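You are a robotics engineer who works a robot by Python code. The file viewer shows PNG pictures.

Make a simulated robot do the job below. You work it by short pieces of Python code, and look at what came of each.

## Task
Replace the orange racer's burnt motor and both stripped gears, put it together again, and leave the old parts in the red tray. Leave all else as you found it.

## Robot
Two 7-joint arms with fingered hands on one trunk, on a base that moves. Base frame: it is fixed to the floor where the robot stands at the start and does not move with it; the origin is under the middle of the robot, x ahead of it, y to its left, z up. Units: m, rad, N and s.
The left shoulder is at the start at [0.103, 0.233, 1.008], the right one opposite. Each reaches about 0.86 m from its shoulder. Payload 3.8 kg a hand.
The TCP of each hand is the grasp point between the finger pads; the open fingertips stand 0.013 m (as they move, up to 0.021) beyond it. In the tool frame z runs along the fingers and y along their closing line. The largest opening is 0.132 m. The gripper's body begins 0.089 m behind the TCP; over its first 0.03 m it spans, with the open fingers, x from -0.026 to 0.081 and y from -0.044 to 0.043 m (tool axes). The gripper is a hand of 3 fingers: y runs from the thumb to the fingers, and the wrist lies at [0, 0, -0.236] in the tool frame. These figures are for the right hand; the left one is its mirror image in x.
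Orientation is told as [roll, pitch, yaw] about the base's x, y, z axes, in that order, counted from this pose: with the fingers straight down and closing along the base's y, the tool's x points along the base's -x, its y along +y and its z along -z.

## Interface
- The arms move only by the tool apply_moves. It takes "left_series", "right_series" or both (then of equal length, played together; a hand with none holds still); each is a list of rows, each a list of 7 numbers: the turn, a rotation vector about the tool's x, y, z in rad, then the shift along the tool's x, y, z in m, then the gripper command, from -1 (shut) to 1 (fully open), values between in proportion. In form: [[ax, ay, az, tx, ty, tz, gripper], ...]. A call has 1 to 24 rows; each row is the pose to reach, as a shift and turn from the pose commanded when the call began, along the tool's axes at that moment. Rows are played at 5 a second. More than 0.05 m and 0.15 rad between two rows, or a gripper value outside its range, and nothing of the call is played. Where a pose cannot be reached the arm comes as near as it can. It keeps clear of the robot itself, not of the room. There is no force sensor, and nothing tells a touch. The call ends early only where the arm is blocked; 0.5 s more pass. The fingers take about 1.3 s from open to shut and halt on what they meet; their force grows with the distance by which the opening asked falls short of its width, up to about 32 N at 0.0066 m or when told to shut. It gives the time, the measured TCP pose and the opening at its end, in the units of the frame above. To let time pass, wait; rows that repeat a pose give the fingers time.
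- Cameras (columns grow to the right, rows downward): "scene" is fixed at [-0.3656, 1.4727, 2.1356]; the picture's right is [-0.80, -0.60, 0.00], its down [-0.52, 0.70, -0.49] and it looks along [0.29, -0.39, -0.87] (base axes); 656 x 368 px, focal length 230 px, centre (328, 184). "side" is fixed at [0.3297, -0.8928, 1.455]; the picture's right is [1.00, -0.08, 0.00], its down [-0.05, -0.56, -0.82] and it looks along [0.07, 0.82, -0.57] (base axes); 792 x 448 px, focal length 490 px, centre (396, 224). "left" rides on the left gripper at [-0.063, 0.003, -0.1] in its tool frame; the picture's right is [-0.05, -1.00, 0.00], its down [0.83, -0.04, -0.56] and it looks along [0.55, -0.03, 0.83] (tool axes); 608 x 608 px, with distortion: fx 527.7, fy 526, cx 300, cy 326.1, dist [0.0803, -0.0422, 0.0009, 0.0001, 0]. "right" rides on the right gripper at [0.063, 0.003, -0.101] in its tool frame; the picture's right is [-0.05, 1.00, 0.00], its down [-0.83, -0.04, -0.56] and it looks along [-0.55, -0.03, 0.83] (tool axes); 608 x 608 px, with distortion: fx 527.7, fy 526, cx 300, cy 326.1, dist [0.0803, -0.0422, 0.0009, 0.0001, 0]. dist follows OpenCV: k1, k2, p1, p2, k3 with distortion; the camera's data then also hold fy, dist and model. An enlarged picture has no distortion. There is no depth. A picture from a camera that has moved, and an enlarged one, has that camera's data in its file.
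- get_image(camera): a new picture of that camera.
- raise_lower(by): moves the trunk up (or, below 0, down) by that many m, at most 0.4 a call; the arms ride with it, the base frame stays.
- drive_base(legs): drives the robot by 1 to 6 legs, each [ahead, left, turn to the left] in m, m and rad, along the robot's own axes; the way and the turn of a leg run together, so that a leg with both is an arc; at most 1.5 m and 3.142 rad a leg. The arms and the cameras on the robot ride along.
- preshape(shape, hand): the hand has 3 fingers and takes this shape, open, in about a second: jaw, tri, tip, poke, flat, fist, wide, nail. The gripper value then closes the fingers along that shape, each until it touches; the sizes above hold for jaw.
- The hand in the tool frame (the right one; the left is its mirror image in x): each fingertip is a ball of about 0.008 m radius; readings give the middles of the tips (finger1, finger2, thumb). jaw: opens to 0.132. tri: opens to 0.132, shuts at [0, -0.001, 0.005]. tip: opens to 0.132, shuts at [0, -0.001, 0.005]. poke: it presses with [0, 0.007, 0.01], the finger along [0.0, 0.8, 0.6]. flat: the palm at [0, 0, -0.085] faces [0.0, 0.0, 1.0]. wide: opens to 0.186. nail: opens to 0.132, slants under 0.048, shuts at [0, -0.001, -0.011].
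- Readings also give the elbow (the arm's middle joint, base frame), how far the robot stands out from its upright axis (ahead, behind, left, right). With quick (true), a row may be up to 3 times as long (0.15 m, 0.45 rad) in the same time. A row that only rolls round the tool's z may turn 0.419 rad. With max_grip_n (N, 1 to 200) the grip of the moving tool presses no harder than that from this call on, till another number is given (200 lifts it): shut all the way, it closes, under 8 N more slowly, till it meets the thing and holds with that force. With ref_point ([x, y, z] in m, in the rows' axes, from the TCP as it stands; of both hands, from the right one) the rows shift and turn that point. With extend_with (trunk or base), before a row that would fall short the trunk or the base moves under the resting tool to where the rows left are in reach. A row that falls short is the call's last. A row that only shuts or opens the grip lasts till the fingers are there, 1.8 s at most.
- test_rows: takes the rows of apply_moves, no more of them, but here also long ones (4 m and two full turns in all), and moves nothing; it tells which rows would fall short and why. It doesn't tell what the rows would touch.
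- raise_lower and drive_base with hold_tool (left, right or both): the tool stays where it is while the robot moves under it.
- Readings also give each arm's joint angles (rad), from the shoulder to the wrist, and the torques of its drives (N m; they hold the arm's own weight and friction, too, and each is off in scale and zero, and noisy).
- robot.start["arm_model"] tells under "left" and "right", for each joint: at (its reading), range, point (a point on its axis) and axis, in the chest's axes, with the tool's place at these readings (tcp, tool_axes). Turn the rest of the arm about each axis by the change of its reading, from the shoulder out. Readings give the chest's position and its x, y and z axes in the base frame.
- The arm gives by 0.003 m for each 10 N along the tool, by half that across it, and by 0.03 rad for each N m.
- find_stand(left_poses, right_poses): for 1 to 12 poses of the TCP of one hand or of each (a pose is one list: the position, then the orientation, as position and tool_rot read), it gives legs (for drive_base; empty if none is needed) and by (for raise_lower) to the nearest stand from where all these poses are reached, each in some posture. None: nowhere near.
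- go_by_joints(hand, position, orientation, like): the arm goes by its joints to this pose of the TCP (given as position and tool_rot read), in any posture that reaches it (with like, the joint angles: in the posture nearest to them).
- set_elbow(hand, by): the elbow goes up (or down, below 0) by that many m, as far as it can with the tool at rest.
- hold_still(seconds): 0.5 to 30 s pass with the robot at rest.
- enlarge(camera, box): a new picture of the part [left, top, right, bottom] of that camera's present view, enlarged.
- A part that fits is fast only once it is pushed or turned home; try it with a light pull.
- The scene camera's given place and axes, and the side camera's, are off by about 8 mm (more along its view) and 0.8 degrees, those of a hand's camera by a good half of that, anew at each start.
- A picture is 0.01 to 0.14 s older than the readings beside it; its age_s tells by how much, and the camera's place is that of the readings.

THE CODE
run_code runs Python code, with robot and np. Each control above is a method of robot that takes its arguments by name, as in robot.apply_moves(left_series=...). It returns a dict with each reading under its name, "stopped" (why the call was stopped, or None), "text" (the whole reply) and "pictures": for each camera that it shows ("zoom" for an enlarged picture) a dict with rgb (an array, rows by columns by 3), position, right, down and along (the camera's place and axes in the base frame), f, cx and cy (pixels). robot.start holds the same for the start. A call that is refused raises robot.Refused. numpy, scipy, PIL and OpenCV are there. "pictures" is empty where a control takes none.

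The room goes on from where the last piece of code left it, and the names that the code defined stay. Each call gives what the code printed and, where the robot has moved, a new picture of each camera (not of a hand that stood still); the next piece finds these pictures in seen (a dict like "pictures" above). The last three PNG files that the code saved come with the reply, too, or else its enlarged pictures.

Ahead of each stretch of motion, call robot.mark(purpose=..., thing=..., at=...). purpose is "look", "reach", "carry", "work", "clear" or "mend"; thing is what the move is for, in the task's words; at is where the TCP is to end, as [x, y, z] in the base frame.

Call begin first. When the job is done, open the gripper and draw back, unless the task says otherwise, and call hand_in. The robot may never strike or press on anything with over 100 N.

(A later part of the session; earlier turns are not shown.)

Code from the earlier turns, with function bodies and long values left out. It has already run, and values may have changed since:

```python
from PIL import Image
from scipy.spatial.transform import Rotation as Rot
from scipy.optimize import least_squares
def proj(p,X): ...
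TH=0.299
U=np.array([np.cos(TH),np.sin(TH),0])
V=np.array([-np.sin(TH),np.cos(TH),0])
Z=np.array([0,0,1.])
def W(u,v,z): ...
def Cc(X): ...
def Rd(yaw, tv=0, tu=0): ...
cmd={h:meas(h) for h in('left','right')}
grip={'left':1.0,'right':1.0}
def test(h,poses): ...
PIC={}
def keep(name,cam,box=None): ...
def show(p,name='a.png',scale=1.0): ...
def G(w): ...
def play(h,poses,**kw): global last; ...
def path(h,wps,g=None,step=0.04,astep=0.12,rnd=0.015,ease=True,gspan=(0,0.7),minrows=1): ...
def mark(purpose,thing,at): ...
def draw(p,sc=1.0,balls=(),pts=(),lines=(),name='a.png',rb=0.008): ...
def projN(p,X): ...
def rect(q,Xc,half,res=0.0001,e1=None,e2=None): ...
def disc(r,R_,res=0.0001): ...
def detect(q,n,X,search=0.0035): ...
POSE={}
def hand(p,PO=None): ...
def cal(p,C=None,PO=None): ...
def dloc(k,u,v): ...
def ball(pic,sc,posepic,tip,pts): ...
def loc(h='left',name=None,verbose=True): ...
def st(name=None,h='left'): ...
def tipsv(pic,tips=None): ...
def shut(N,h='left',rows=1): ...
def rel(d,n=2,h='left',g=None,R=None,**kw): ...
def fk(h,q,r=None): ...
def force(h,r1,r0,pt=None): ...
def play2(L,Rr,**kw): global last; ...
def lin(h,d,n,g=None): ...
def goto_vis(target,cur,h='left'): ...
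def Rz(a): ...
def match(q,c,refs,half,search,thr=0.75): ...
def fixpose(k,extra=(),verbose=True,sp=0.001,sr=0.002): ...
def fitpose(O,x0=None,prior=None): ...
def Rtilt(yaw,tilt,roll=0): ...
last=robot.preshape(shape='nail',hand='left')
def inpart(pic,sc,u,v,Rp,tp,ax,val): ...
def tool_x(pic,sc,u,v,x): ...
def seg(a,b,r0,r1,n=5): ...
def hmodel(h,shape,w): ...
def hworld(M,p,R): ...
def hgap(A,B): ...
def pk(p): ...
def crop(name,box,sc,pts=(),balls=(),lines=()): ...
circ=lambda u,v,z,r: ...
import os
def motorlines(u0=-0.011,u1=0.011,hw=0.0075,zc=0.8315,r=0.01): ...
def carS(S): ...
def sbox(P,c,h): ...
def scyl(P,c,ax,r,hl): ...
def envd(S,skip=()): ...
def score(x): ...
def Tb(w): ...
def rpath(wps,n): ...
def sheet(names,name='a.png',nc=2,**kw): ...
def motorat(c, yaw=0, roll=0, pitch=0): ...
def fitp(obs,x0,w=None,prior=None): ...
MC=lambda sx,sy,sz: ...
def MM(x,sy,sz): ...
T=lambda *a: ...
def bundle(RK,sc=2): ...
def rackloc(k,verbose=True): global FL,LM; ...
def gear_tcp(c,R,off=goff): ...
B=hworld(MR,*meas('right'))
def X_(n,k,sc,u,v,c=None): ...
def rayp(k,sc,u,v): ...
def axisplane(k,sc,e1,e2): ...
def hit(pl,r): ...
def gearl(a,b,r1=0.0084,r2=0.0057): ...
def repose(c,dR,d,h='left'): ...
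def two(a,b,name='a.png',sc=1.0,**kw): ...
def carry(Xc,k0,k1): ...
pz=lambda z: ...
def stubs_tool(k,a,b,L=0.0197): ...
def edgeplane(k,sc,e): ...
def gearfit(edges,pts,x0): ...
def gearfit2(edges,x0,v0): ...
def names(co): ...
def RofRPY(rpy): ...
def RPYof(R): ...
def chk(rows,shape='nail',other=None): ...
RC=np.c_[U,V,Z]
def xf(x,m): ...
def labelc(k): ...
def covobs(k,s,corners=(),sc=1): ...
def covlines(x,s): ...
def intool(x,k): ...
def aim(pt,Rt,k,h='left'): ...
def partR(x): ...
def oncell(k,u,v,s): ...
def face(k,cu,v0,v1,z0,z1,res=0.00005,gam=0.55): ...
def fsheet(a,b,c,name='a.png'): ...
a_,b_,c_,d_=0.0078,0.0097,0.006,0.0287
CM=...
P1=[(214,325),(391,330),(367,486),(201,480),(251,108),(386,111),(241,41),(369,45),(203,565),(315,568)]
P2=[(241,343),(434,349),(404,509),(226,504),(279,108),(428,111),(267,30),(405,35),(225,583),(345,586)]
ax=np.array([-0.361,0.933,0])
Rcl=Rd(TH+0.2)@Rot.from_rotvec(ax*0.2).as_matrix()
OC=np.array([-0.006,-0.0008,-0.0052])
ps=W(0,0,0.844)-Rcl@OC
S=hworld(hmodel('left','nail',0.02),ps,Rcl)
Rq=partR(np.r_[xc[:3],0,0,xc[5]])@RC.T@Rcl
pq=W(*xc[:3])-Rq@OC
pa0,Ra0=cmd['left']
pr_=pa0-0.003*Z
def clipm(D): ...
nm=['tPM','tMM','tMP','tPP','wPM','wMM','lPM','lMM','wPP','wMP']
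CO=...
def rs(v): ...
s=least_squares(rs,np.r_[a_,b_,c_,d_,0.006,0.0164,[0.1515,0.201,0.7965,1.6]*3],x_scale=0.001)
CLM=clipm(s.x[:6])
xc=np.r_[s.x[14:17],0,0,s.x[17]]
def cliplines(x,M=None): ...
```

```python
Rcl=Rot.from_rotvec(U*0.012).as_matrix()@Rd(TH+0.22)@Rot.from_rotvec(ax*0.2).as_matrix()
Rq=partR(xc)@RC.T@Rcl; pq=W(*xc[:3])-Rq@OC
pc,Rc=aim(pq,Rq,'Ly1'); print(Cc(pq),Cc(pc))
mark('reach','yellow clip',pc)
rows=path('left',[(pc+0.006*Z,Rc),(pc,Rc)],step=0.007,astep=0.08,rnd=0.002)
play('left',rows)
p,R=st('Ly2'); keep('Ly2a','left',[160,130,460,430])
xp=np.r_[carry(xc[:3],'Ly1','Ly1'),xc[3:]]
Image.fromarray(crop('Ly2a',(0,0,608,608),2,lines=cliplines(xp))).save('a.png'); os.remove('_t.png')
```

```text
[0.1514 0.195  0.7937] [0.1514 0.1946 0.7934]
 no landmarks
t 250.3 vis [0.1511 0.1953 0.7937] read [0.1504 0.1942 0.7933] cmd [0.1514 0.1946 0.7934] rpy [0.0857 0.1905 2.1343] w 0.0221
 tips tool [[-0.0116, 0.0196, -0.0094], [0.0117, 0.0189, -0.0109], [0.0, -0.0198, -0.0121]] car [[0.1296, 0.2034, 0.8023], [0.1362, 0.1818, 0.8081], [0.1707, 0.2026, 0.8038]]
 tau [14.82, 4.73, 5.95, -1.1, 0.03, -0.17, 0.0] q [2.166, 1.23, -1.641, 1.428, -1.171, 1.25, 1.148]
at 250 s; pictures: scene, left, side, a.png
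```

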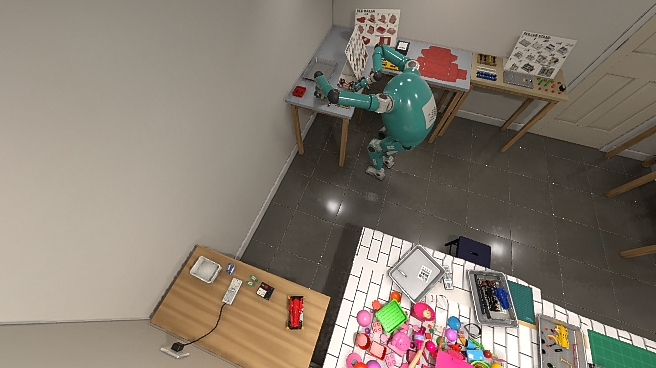

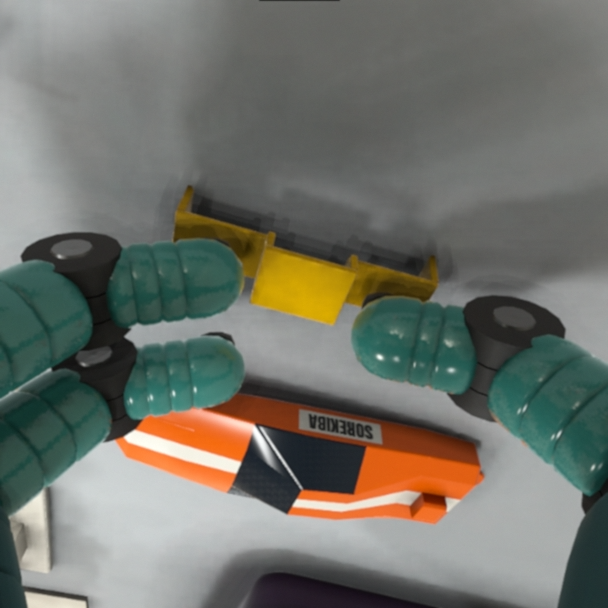

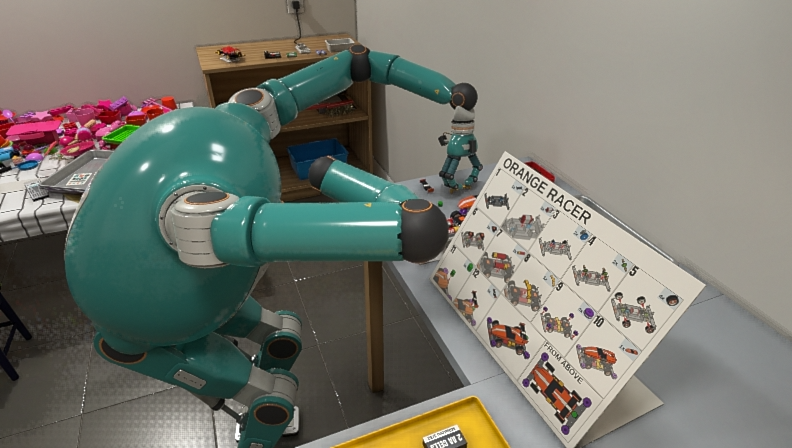

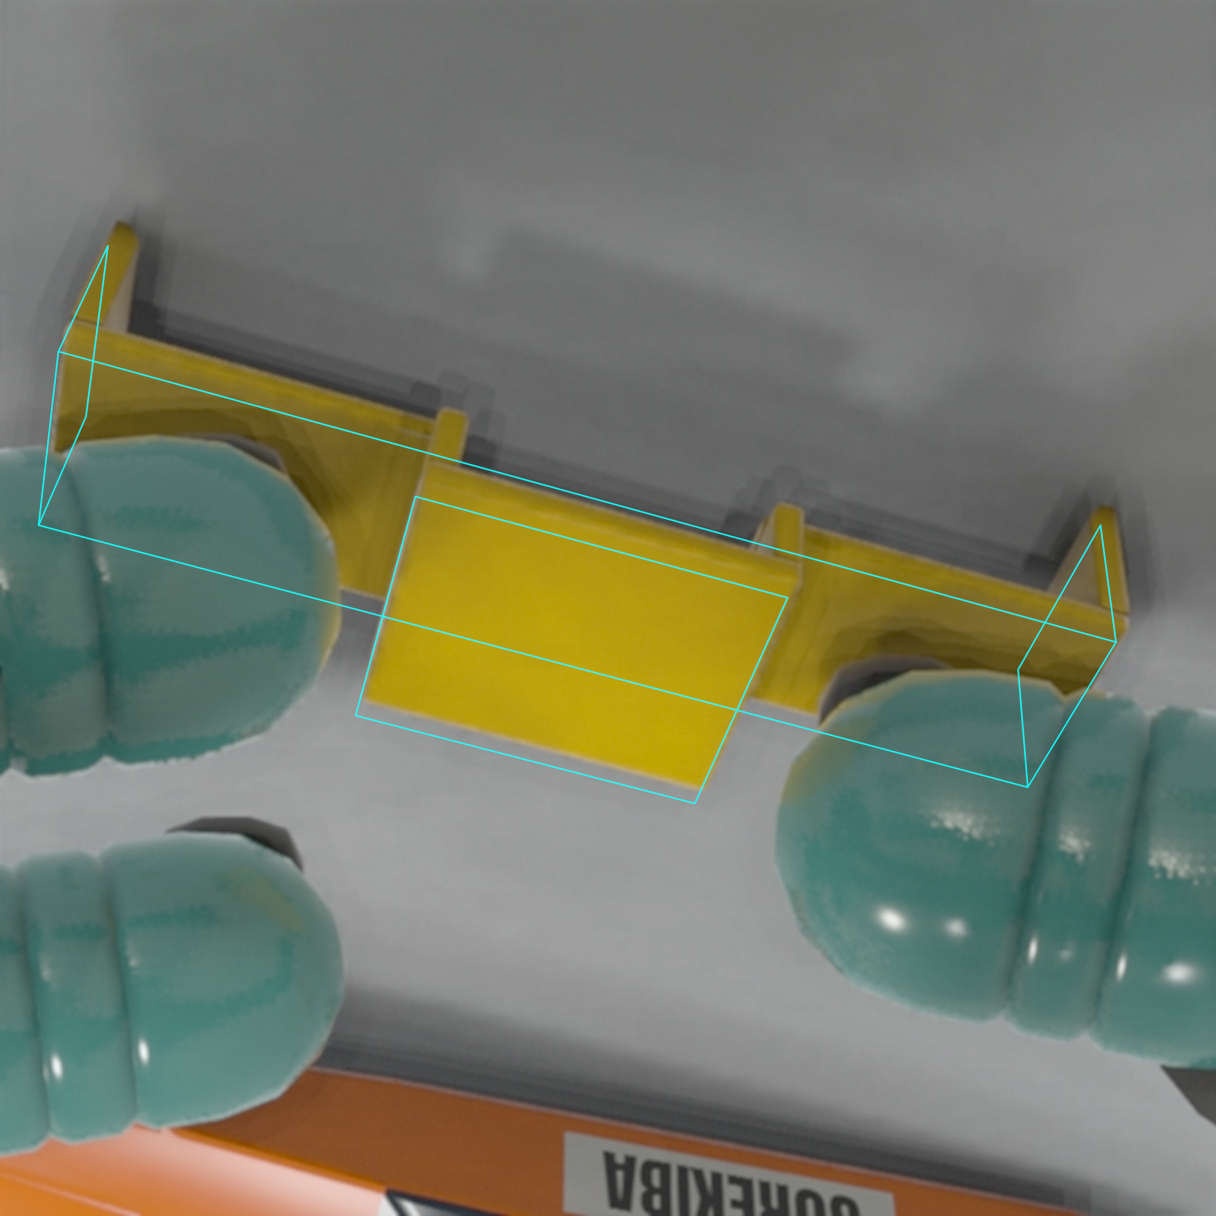

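```python
def clipfit(k,sc,P,x0,prior=None): return fitp([(k,sc,*uv,CLM[n]) for n,uv in P.items()],x0,prior=prior)
def intool2(x,k,Rref):
    p,R=hand(k); return (R.T@(W(*x[:3])-p)).round(4), Rot.from_matrix(RC.T@Rref@R.T@partR(x)).as_euler('xyz').round(3)
x,e=clipfit('Ly2a',2,dict(tPP=(424,481),tPM=(797,583),tMM=(700,790),tMP=(365,700),wPP=(66,338),wPM=(1127,629),lPP=(117,222),lPM=(1113,507)),xc,prior=[1,1,1,.005,.005,1]); print(x.round(4),e,intool2(x,'Ly2a',Rcl),OC)
```

```text
[ 0.151   0.2029  0.7974 -0.001  -0.0078  1.6037] [0.06 0.05 0.2  0.09 0.23 0.06 0.28 0.2 ] (array([-0.0065, -0.0014, -0.0052]), array([-0.   , -0.015, -0.001])) [-0.006  -0.0008 -0.0052]
at 250 s; pictures: none, as the robot has not moved
```

```python
pc,Rc=cmd['left']; pc=pc+Rc@np.array([-0.0004,-0.0004,0])
play('left',[(pc,Rc,G(0.021)),(pc,Rc,G(0.0095)),(pc,Rc,G(0.0095))],max_grip_n=16)
print(last['left_grip_width'],last['left_fingertips'])
p,R=st('Ly3'); keep('Ly3a','left',[160,130,460,430])
Image.fromarray(crop('Ly3a',(0,0,608,608),2)).save('a.png'); os.remove('_t.png')
```

```text
0.0094 [[-0.0114, 0.0154, -0.0103], [0.0122, 0.0087, -0.0123], [-0.0004, -0.0141, -0.0115]]
 no landmarks
t 252.1 vis [0.1509 0.1953 0.7941] read [0.1503 0.1943 0.7938] cmd [0.1517 0.1951 0.7933] rpy [0.086  0.1904 2.1344] w 0.0094
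 tips tool [[-0.0114, 0.0154, -0.0103], [0.0122, 0.0087, -0.0123], [-0.0004, -0.0141, -0.0115]] car [[0.1335, 0.2045, 0.8034], [0.1461, 0.1842, 0.8092], [0.1648, 0.2015, 0.8041]]
 tau [14.72, 3.86, 5.93, -1.29, -0.1, -0.17, -0.07] q [2.168, 1.23, -1.641, 1.428, -1.171, 1.251, 1.148]
at 252 s; pictures: scene, left, side, a.png
```

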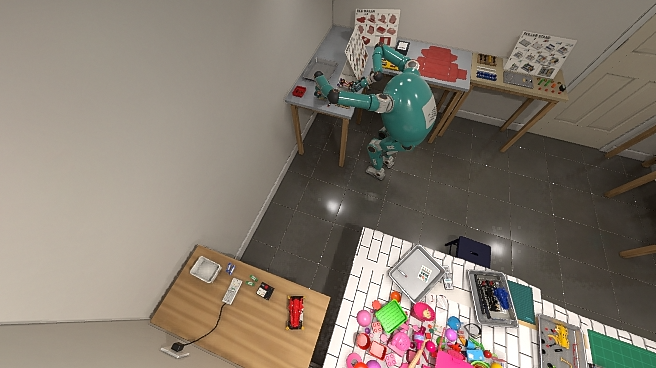

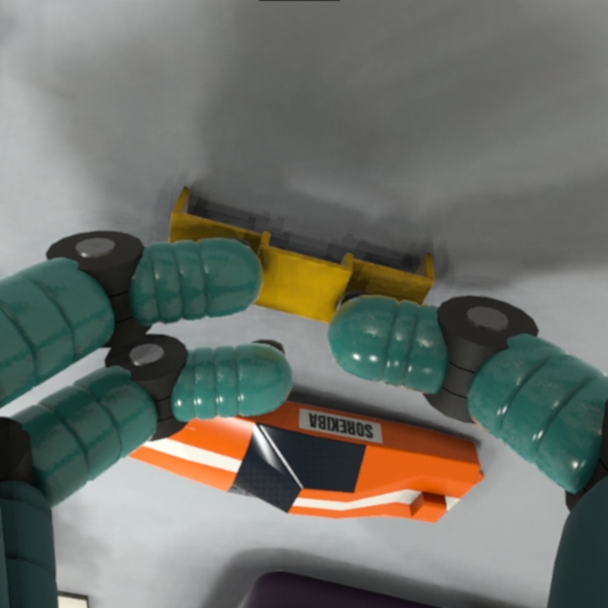

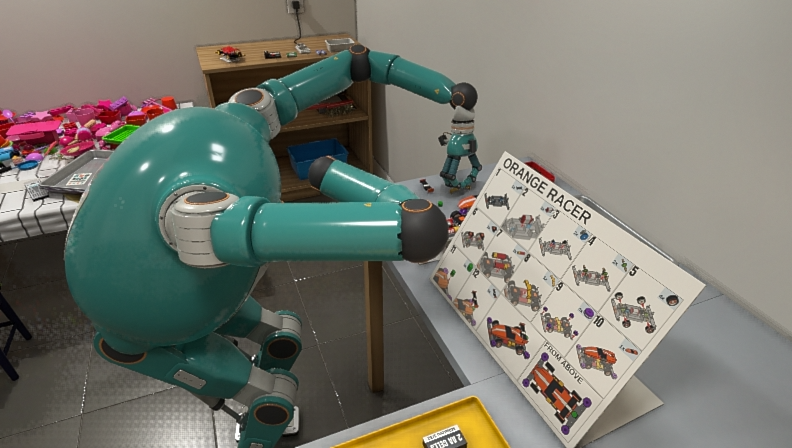

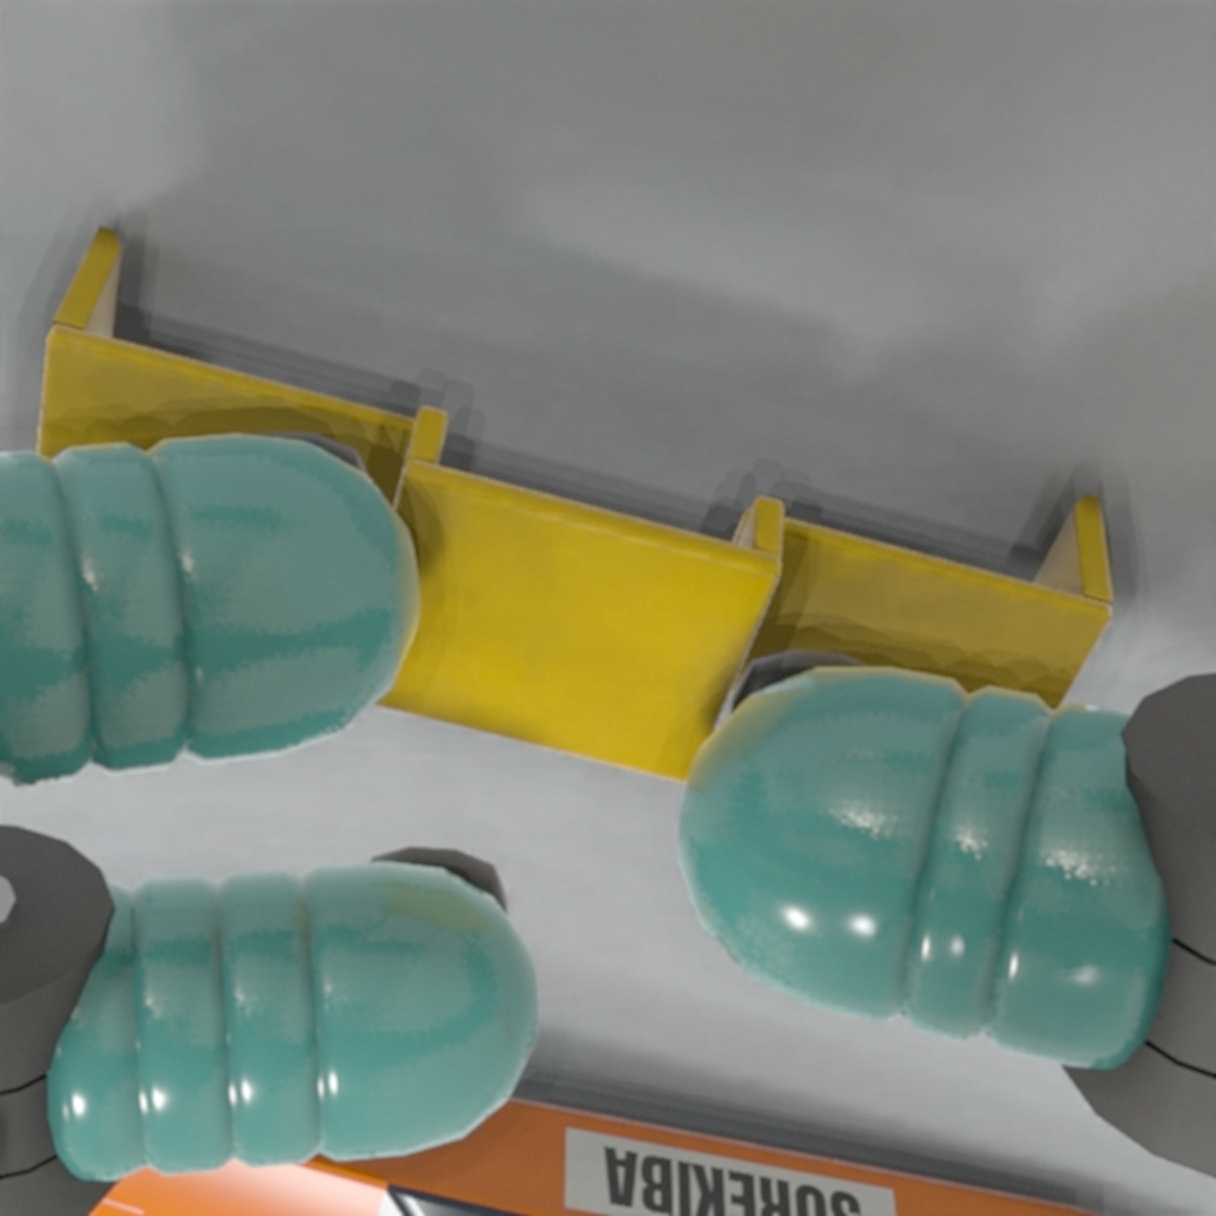

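```python
x,e=clipfit('Ly3a',2,dict(tPP=(405,481),tPM=(776,577),wPP=(46,342),wPM=(1110,618),lPP=(100,228),lPM=(1096,498)),xc,prior=[1,1,1,.01,.01,1]); print(x.round(4),e,intool2(x,'Ly3a',Rcl))
p,R=hand('Ly3'); oc=R.T@(W(*x[:3])-p); Rs_=RC@partR(np.r_[x[:3],0,0,x[5]]).T@R
hv=W(0,0,0.855)-Rs_@oc-np.array([0.0005,0.0007,0]); print(Cc(hv),RPYof(Rs_))
pc,Rc=cmd['left']
rows=path('left',[(pc+0.03*Z,None),(W(0.135,0.175,0.85),Rot.from_rotvec(-0.15*Z).as_matrix()@Rc),(hv+0.012*U+0.02*V+0.027*Z,Rs_),(hv+0.016*Z,Rs_),(hv,Rs_)],step=0.032,astep=0.145,rnd=0.012)
chk(rows)
mark('carry','yellow clip',hv); play('left',rows)
p,R=st('Ly4'); keep('Ly4a','left',[160,130,460,430]); keep('Ry4','right',[140,280,280,420]); free_l=dict(last)
Image.fromarray(crop('Ly4a',(0,0,608,608),2)).save('a.png'); Image.fromarray(crop('Ry4',(0,0,608,608),1.5)).save('b.png'); os.remove('_t.png')
```

```text
[ 0.15    0.2024  0.7974  0.0009 -0.0168  1.62  ] [0.08 0.07 0.19 0.04 0.21 0.07] (array([-0.0063, -0.0005, -0.0045]), array([ 0.001, -0.024,  0.015]))
[-0.0078 -0.0011  0.8518] [0.086  0.1904 0.5144]
[0.152 0.195 0.797] 0.0 0.004 0.1739 [(0.0123, 'table'), (0.1262, 'roller11')]
[0.152 0.195 0.809] 0.0 0.012 0.1742 [(0.024, 'table'), (0.1278, 'roller11')]
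[0.149 0.192 0.827] 0.02 0.018 0.1722 [(0.0417, 'table'), (0.127, 'roller11')]
[0.137 0.178 0.846] 0.11 0.027 0.1606 [(0.0609, 'table'), (0.1163, 'roller11')]
[0.124 0.162 0.852] 0.14 0.021 0.1468 [(0.0674, 'table'), (0.1048, 'roller11')]
[0.112 0.148 0.855] 0.14 0.02 0.1334 [(0.0701, 'table'), (0.094, 'roller11')]
[0.1   0.133 0.858] 0.14 0.02 0.1196 [(0.0729, 'table'), (0.0809, 'roller11')]
[0.087 0.118 0.861] 0.14 0.02 0.1057 [(0.0694, 'roller11'), (0.0756, 'table')]
[0.075 0.103 0.863] 0.14 0.02 0.0928 [(0.0566, 'roller11'), (0.0598, 'bump1')]
[0.062 0.088 0.866] 0.14 0.02 0.0812 [(0.0433, 'roller11'), (0.0483, 'bump1')]
[0.05  0.073 0.869] 0.14 0.02 0.0712 [(0.0386, 'roller11'), (0.0396, 'wheel11')]
[0.037 0.059 0.871] 0.14 0.02 0.0632 [(0.0329, 'wheel11'), (0.0365, 'post')]
[0.025 0.044 0.874] 0.14 0.02 0.0577 [(0.0346, 'post'), (0.0349, 'wheel11')]
[0.013 0.029 0.877] 0.14 0.02 0.0554 [(0.0388, 'motor'), (0.0407, 'wheel11')]
[0.001 0.014 0.876] 0.1 0.019 0.0541 [(0.0364, 'motor'), (0.0419, 'cell-1')]
[-0.006  0.001  0.866] 0.0 0.018 0.0443 [(0.0268, 'motor'), (0.0313, 'cell1')]
[-0.008 -0.001  0.856] 0.0 0.01 0.0369 [(0.017, 'motor'), (0.0215, 'cell-1')]
[-0.008 -0.001  0.852] 0.0 0.004 0.0348 [(0.0133, 'motor'), (0.0176, 'cell-1')]
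 marks ['fM', 'hfM1'] res [0.2 1.3 1.7] corr [ 0.0007 -0.0001  0.0005 -0.0002 -0.001  -0.0005]
t 256.2 vis [-0.0081 -0.0007  0.8522] read [-0.0093 -0.0013  0.8512] cmd [-0.0078 -0.0011  0.8518] rpy [0.0866 0.1878 0.5138] w 0.0099
 tips tool [[-0.0126, 0.0143, -0.0099], [0.012, 0.0112, -0.0122], [0.0, -0.0162, -0.0112]] car [[0.0031, 0.0155, 0.8608], [-0.0194, 0.0072, 0.8673], [-0.0027, -0.017, 0.8618]]
 tau [17.18, 5.05, 5.82, -1.05, 0.12, 0.01, -0.06] q [2.313, 0.668, -1.477, 1.309, -1.126, 1.62, 0.07]
at 256 s; pictures: scene, left, side, a.png, b.png
```

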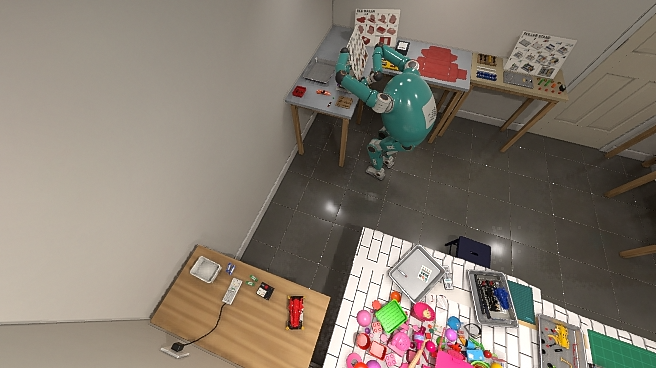

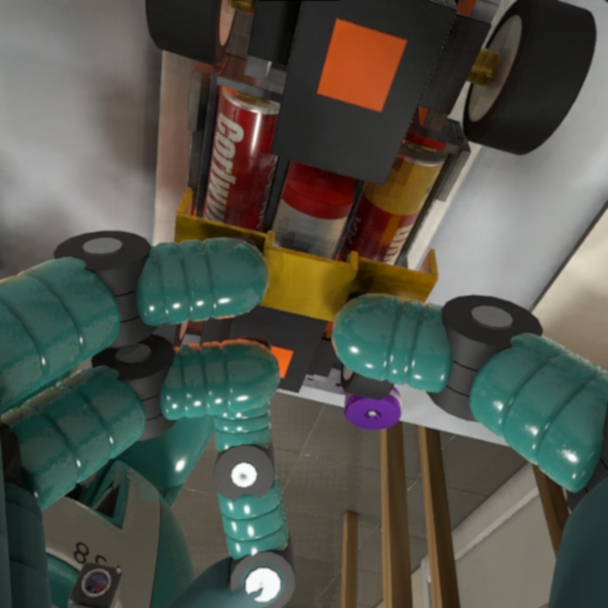

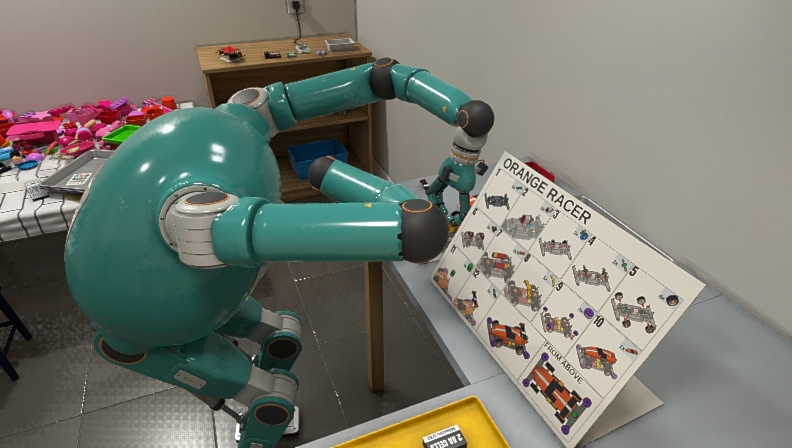

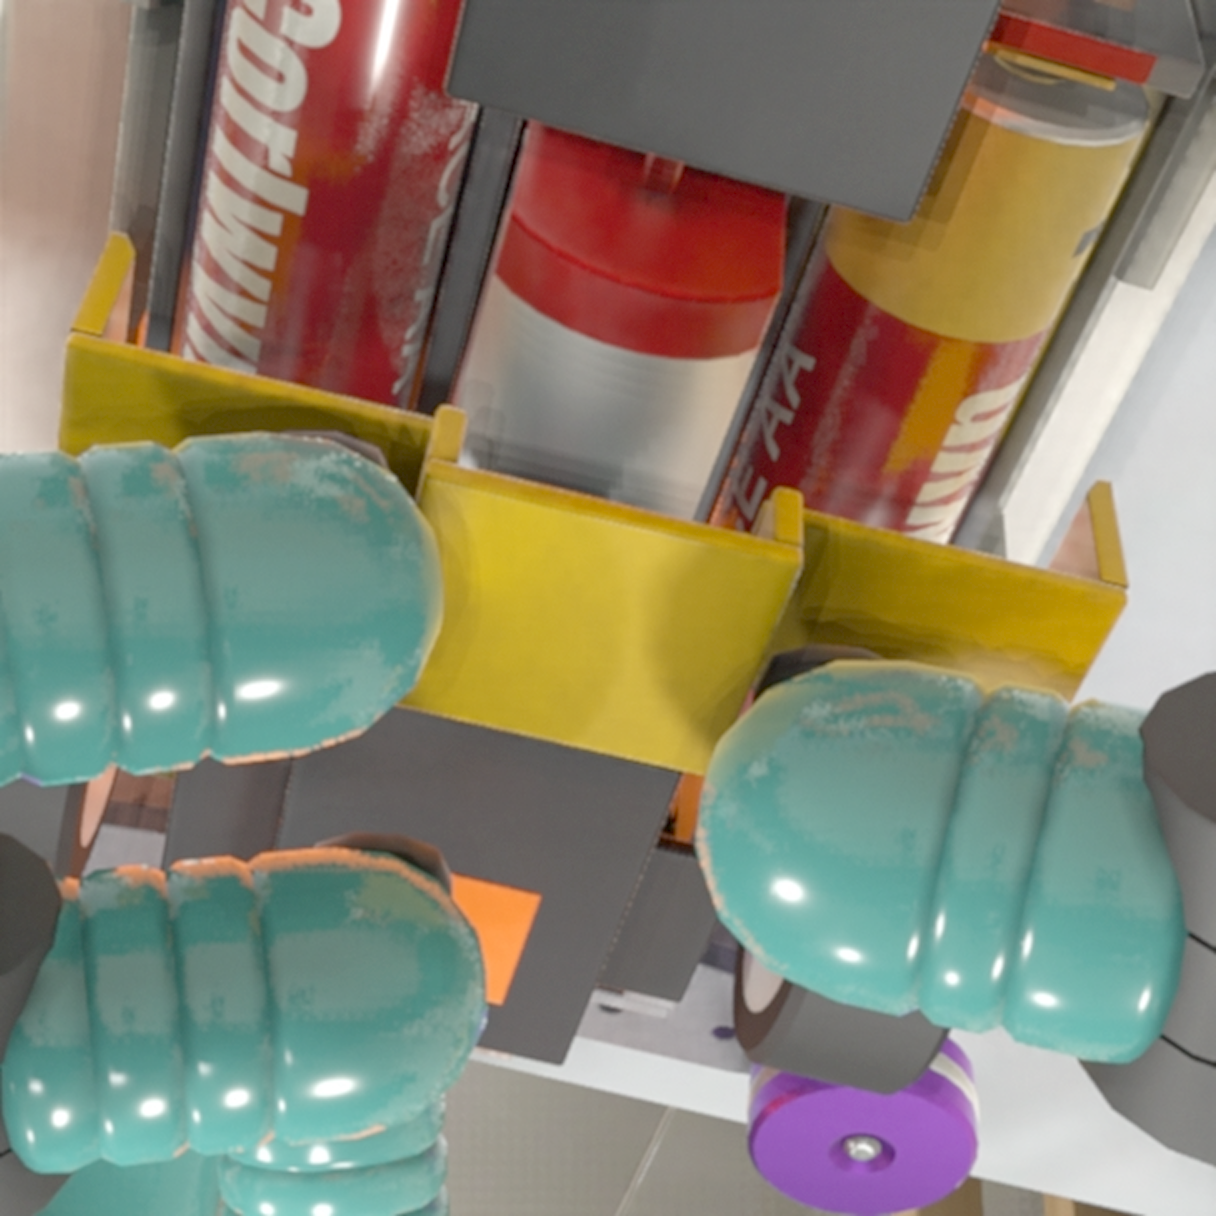

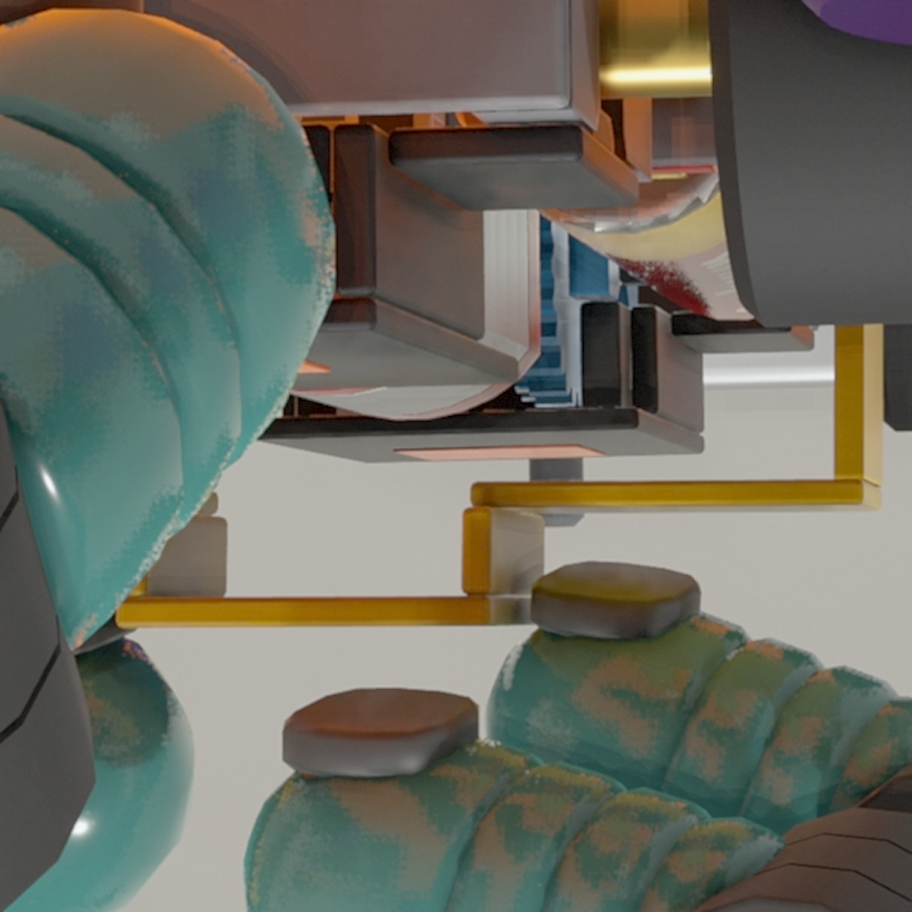

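```python
keep('Ly4l','left',[290,0,440,150]); q=labelc('Ly4l'); print(q)
RL=[(0.0463,0.006,0.8434),(0.0463,-0.006,0.8434),(0.0343,-0.006,0.8434),(0.0343,0.006,0.8434)]
ex=[X_('l%d'%i,'Ly4l',1,*q[i],RL[i]) for i in range(4)]+[X_('cP','Ly4a',2,447,93,(0.0205,0.0118,0.8431)),X_('cM','Ly4a',2,912,221,(0.0205,-0.0118,0.8431))]
fixpose('Ly4',extra=ex); print(Cc(hand('Ly4')[0]))
RX=lambda k,sc,P:[X_(n,k,sc,*uv,c) for n,(uv,c) in P.items()]
fixpose('Ry4',extra=RX('Ry4',1.5,dict(a=((375,328),(-0.052,0.0118,0.8431)),b=((635,432),(0.0205,0.0118,0.8431)),c=((705,451),(0.052,0.0118,0.8431)),d=((516,383),(-0.0205,0.0118,0.8431)),e=((562,445),RL[3]),f=((603,456),RL[0]),g=((395,450),RL[2]))),sp=0.002,sr=0.01)
OL=[('Ly4a',2,*uv,CLM[n]) for n,uv in dict(tPP=(425,478),tPM=(798,570),wPP=(66,350),wPM=(1124,603),lPP=(112,231),lPM=(1109,483)).items()]
OR=[('Ry4',1.5,*uv,CLM[n]) for n,uv in dict(wMP=(863,505),wPP=(881,505),tMP=(488,623),tMM=(118,626)).items()]
x,e=fitp(OL,(0,0,0.855,0,0,0)); print('L',x.round(4),e)
x,e=fitp(OL+OR,(0,0,0.855,0,0,0)); print('LR',x.round(4),e); xcl=x
Image.fromarray(np.hstack([crop('Ly4a',(0,0,608,608),1.5,lines=cliplines(x)),crop('Ry4',(0,0,608,608),1.5,lines=cliplines(x)+covlines((0.0363,0,0.8431,0,0,0),1)+covlines((-0.0363,0,0.8431,0,0,0),-1))])).save('a.png'); os.remove('_t.png')
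sheet(['Lc1a','Lc2a','Lc3a','Lc1b'],'b.png',lines=cliplines((0,0,0.844,0,0,0)))
```

```text
[[187.6964  70.8349]
 [471.6257 158.7221]
 [368.7731 441.2916]
 [108.601  364.8512]]
 marks ['fM', 'hfM1', 'l0', 'l1', 'l2', 'l3', 'cP', 'cM'] res [1.2 1.2 1.8] corr [ 0.0009 -0.0012  0.0017 -0.     -0.001  -0.0006]
[-0.0081 -0.0008  0.8523]
 marks ['a', 'b', 'c', 'd', 'e', 'f', 'g'] res [1.6 1.9 6.6] corr [ 0.0017  0.0008 -0.0037  0.0002  0.0007 -0.0005]
L [-0.0011 -0.0013  0.8546  0.0225 -0.036   0.0044] [0.16 0.05 0.27 0.09 0.14 0.04]
LR [-0.001  -0.0012  0.8546  0.0158 -0.0171  0.0102] [0.04 0.12 0.26 0.12 0.36 0.13 0.23 0.37 0.11 0.28]
at 256 s; pictures: a.png, b.png
```

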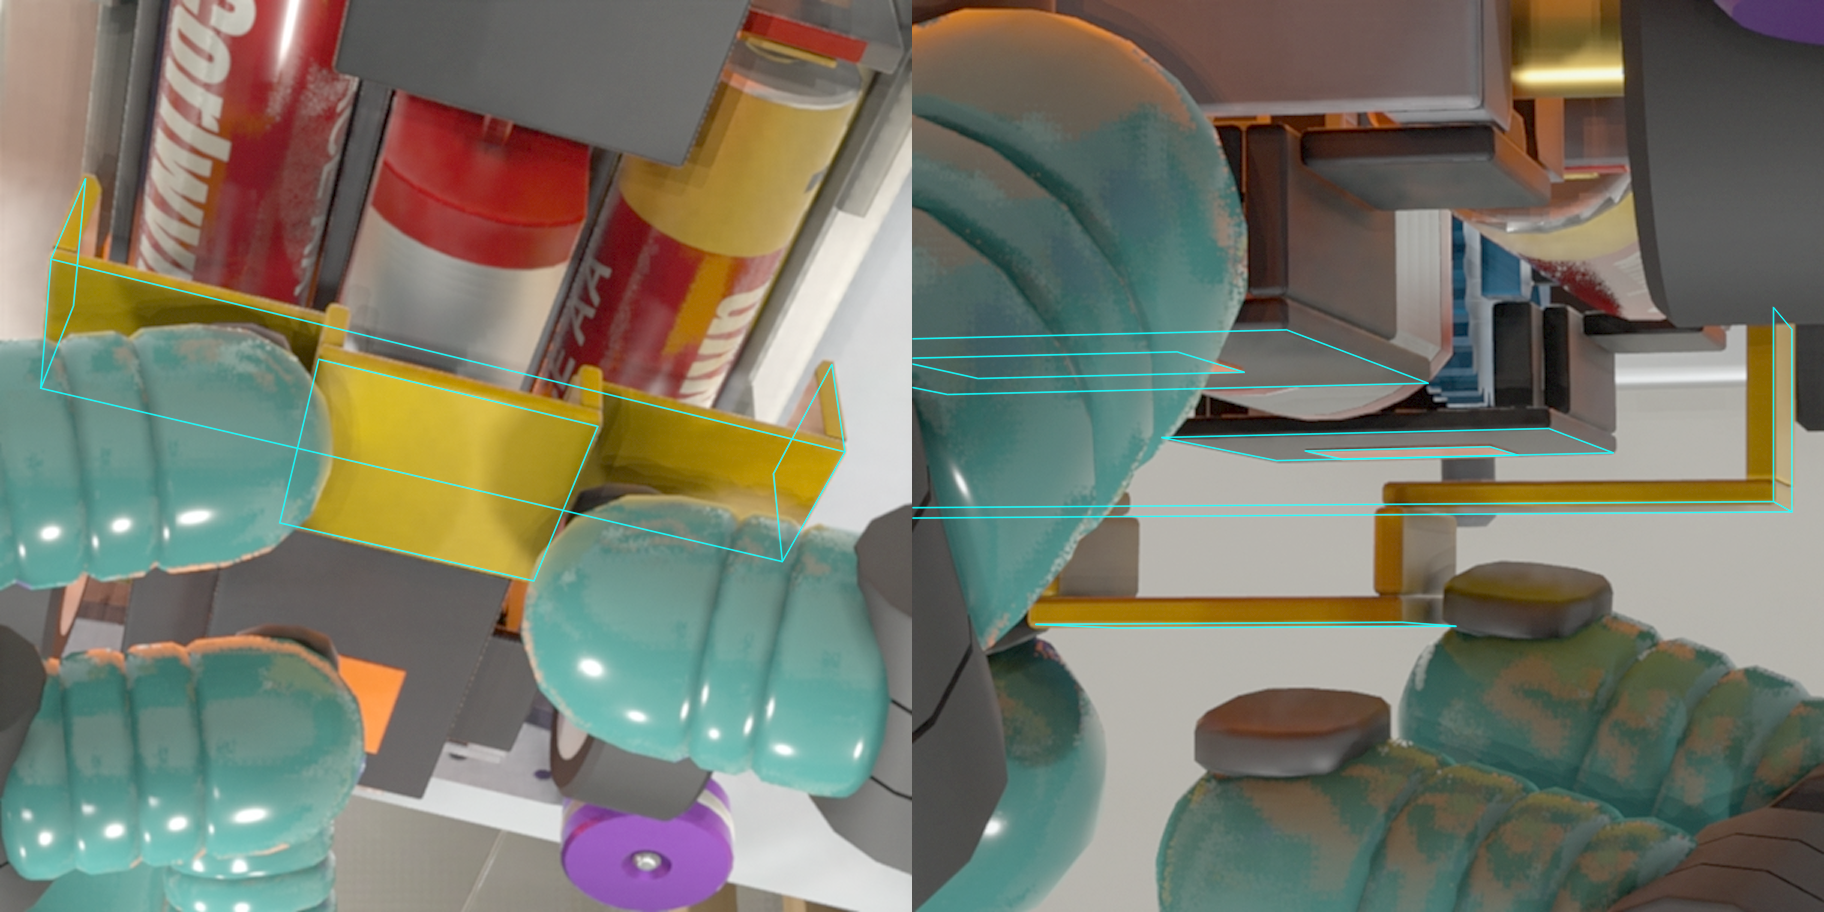

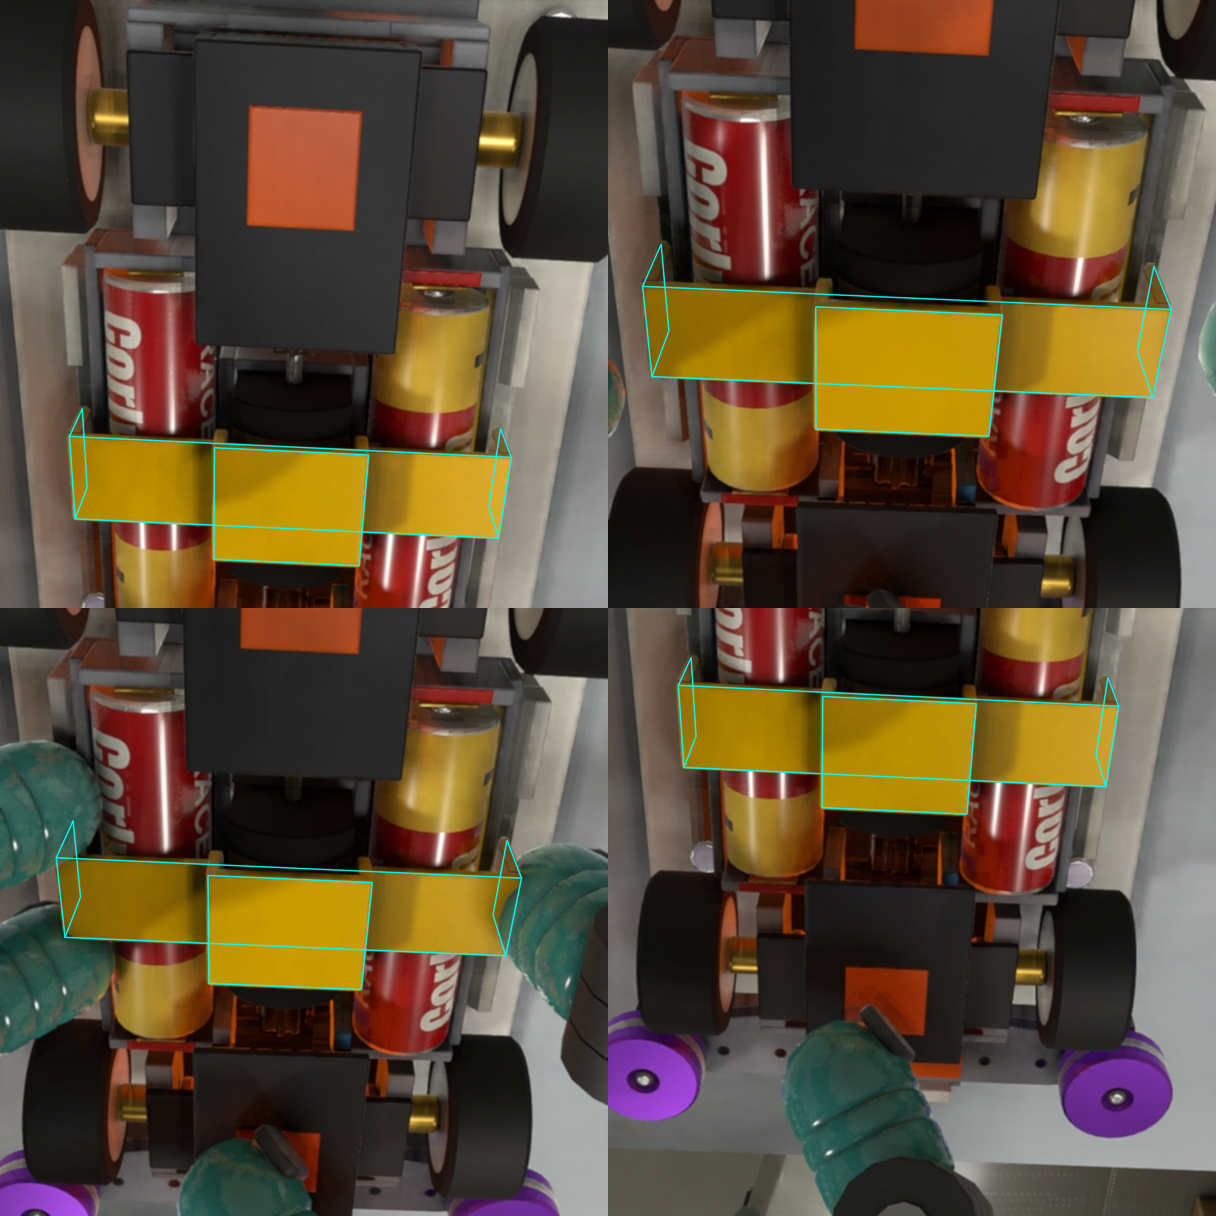

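```python
dR=Rot.from_rotvec(-0.016*U+0.02*V-0.008*Z).as_matrix()
p1,R1=repose(xcl[:3],dR,(0.0010,0.0012,-0.0104))
mark('carry','yellow clip',p1)
rows=path('left',[(p1+0.008*Z,R1),(p1,R1)],step=0.004,astep=0.06,rnd=0.001,minrows=4); print(len(rows))
play('left',rows)
p,R=st('Ly5'); print(force('left',last,free_l)); keep('Ly5a','left',[160,130,460,430]); keep('Ry5','right',[140,280,280,420]); keep('Ly5l','left',[290,0,460,170])
POSE[pk(PIC['Ry5'])]=POSE[pk(PIC['Ry4'])] if pk(PIC['Ry5'])!=pk(PIC['Ry4']) else POSE[pk(PIC['Ry4'])]
q=labelc('Ly5l'); fixpose('Ly5',extra=[X_('l%d'%i,'Ly5l',1,*q[i],RL[i]) for i in range(4)]); print(Cc(hand('Ly5')[0]))
SL=cliplines((0,0,0.844,0,0,0))
Image.fromarray(np.hstack([crop('Ly5a',(0,0,608,608),1.5,lines=SL),crop('Ry5',(0,0,608,608),1.5,lines=SL+covlines((0.0363,0,0.8431,0,0,0),1)+covlines((-0.0363,0,0.8431,0,0,0),-1))])).save('a.png'); os.remove('_t.png')
```

```text
4
 marks ['fM'] res [0.1 0.1] corr [-0.0004 -0.0005  0.0002 -0.0008  0.0006 -0.    ]
t 257.4 vis [-0.0087  0.0005  0.8421] read [-0.0078  0.0002  0.8434] cmd [-0.0068  0.0001  0.8415] rpy [0.0721 0.211  0.5043] w 0.01
 tips tool [[-0.0126, 0.0143, -0.0099], [0.012, 0.0112, -0.0122], [0.0, -0.0162, -0.0112]] car [[0.0029, 0.0167, 0.8501], [-0.0196, 0.0087, 0.8573], [-0.0032, -0.0157, 0.8519]]
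 tau [16.98, 4.17, 5.41, -1.55, 0.09, 0.05, -0.06] q [2.288, 0.681, -1.471, 1.318, -1.127, 1.599, 0.051]
[-0.   0.1 -0.7]
 marks ['fM', 'l0', 'l1', 'l2', 'l3'] res [0.2 0.4 0.7] corr [-0.0007 -0.0019  0.0014 -0.0007  0.0002 -0.0014]
[-0.0074  0.0008  0.8428]
at 257 s; pictures: scene, left, side, a.png
```

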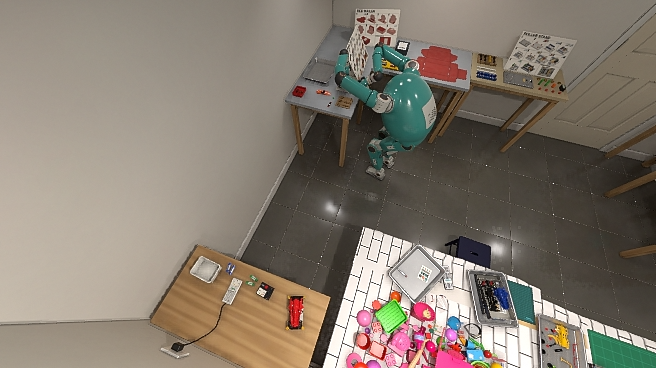

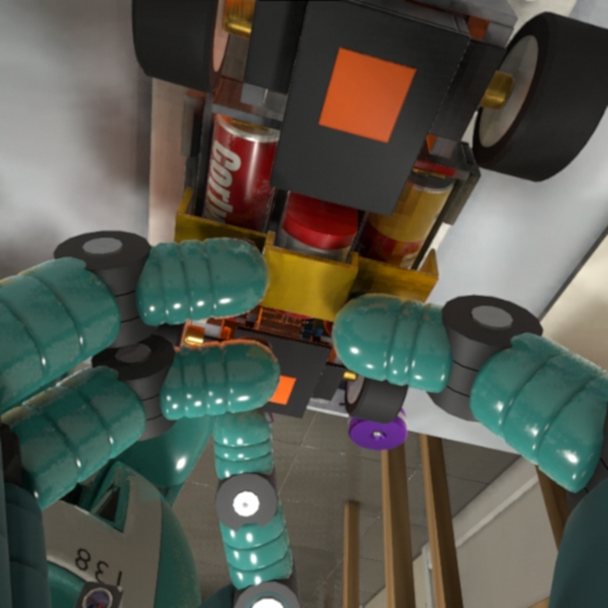

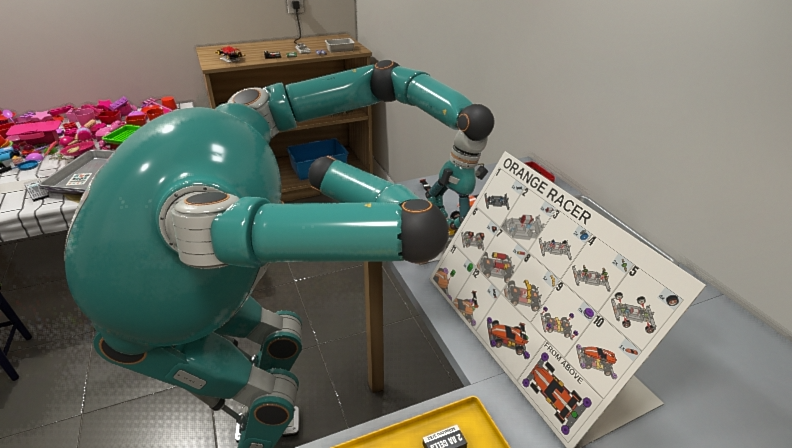

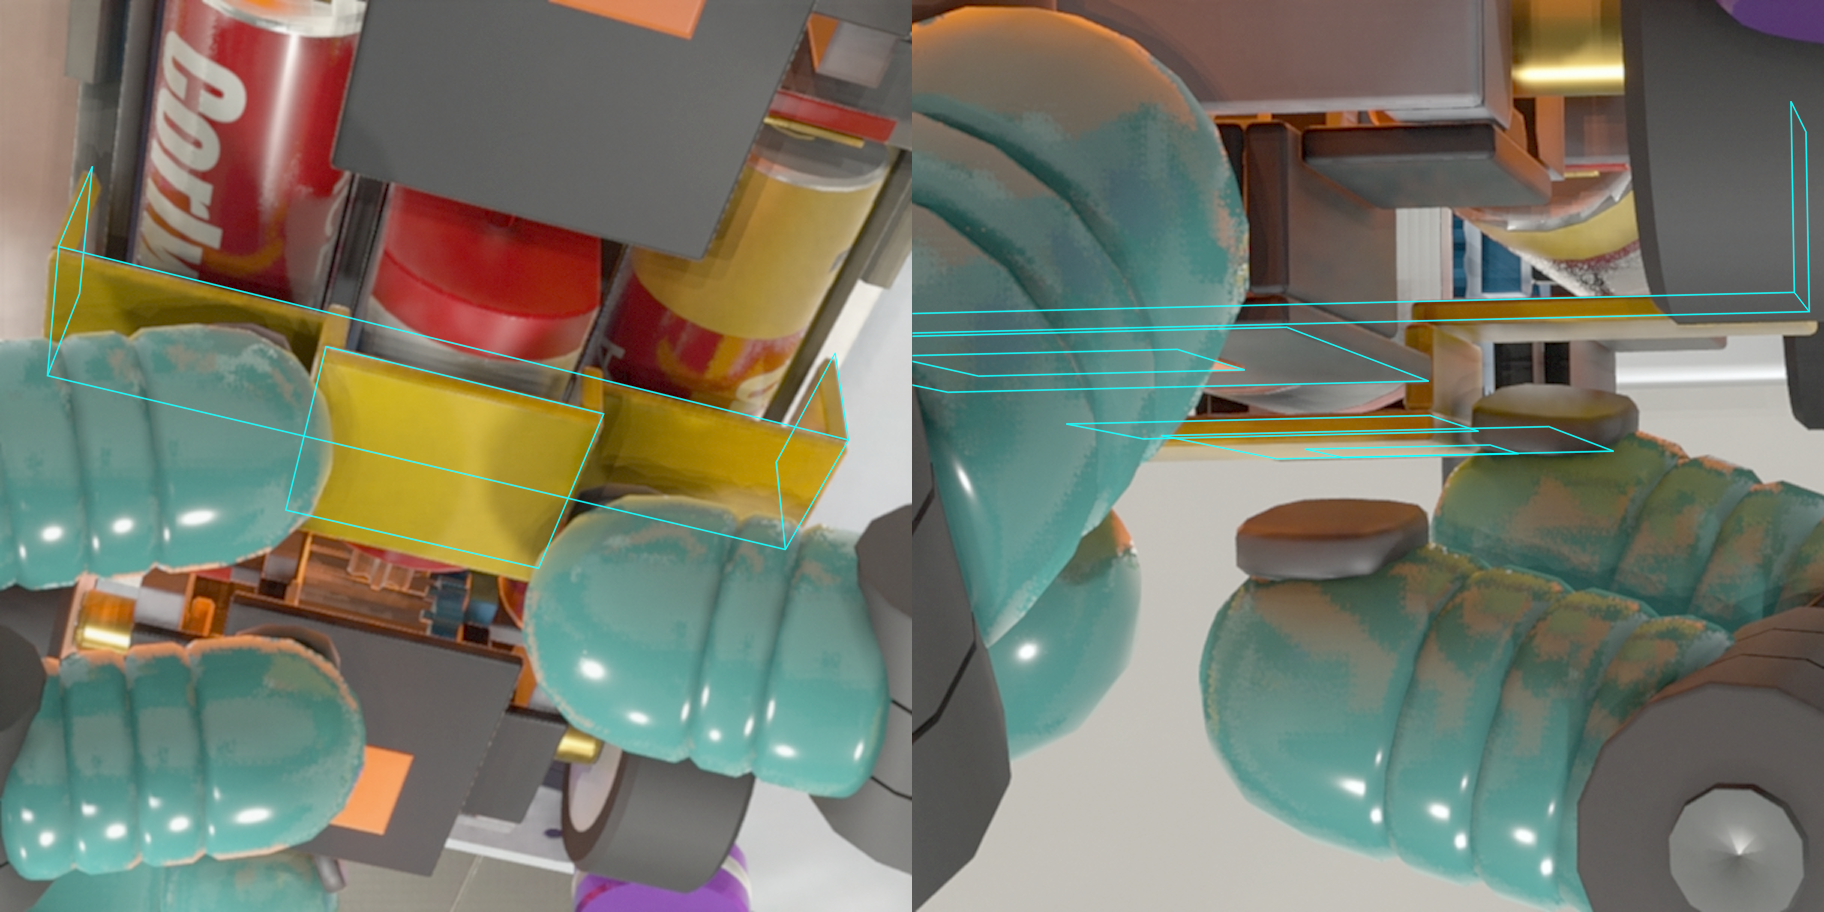

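```python
pa0,Ra0=cmd['left']
mark('work','yellow clip',pa0-0.0045*Z)
play('left',[(pa0-0.0002*V-d*Z,Ra0,grip['left']) for d in (0.0012,0.003,0.0045)])
def cliplook(n):
    p,R=st('Ly%d'%n); print(force('left',last,free_l)); keep('Ly%da'%n,'left',[160,130,460,430]); keep('Ry%d'%n,'right',[140,280,280,420]); keep('Ly%dl'%n,'left',[290,0,460,170])
    POSE[pk(PIC['Ry%d'%n])]=POSE[pk(PIC['Ry4'])]
    q=labelc('Ly%dl'%n); fixpose('Ly%d'%n,extra=[X_('l%d'%i,'Ly%dl'%n,1,*q[i],RL[i]) for i in range(4)]); print(Cc(hand('Ly%d'%n)[0]))
    Image.fromarray(np.hstack([crop('Ly%da'%n,(0,0,608,608),1.5,lines=SL),crop('Ry%d'%n,(0,0,608,608),1.5,lines=SL[:1]+covlines((-0.0363,0,0.8431,0,0,0),-1)[:1])])).save('a.png'); os.remove('_t.png')
cliplook(6)
```

```text
marks ['fM'] res [0. 0.] corr [-0.0002 -0.0001  0.     -0.0001  0.0002 -0.    ]
t 258.2 vis [-0.0077  0.0004  0.8402] read [-0.0078 -0.0011  0.8405] cmd [-0.0068 -0.0001  0.837 ] rpy [0.0692 0.2093 0.5041] w 0.0108
 tips tool [[-0.0121, 0.0159, -0.0108], [0.0125, 0.0099, -0.0116], [-0.0003, -0.0155, -0.0117]] car [[0.0033, 0.0181, 0.8493], [-0.019, 0.0074, 0.8548], [-0.0019, -0.015, 0.8505]]
 tau [13.9, 3.66, 3.71, -0.33, -0.1, 0.03, -0.1] q [2.283, 0.679, -1.473, 1.318, -1.131, 1.593, 0.049]
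[-0.7  0.4 -7.1]
 marks ['fM', 'l0', 'l1', 'l2', 'l3'] res [0.2 0.3 0.7] corr [-0.0003 -0.0016  0.0015  0.0003  0.     -0.0006]
[-0.0071  0.0003  0.8405]
at 258 s; pictures: scene, side, a.png
```

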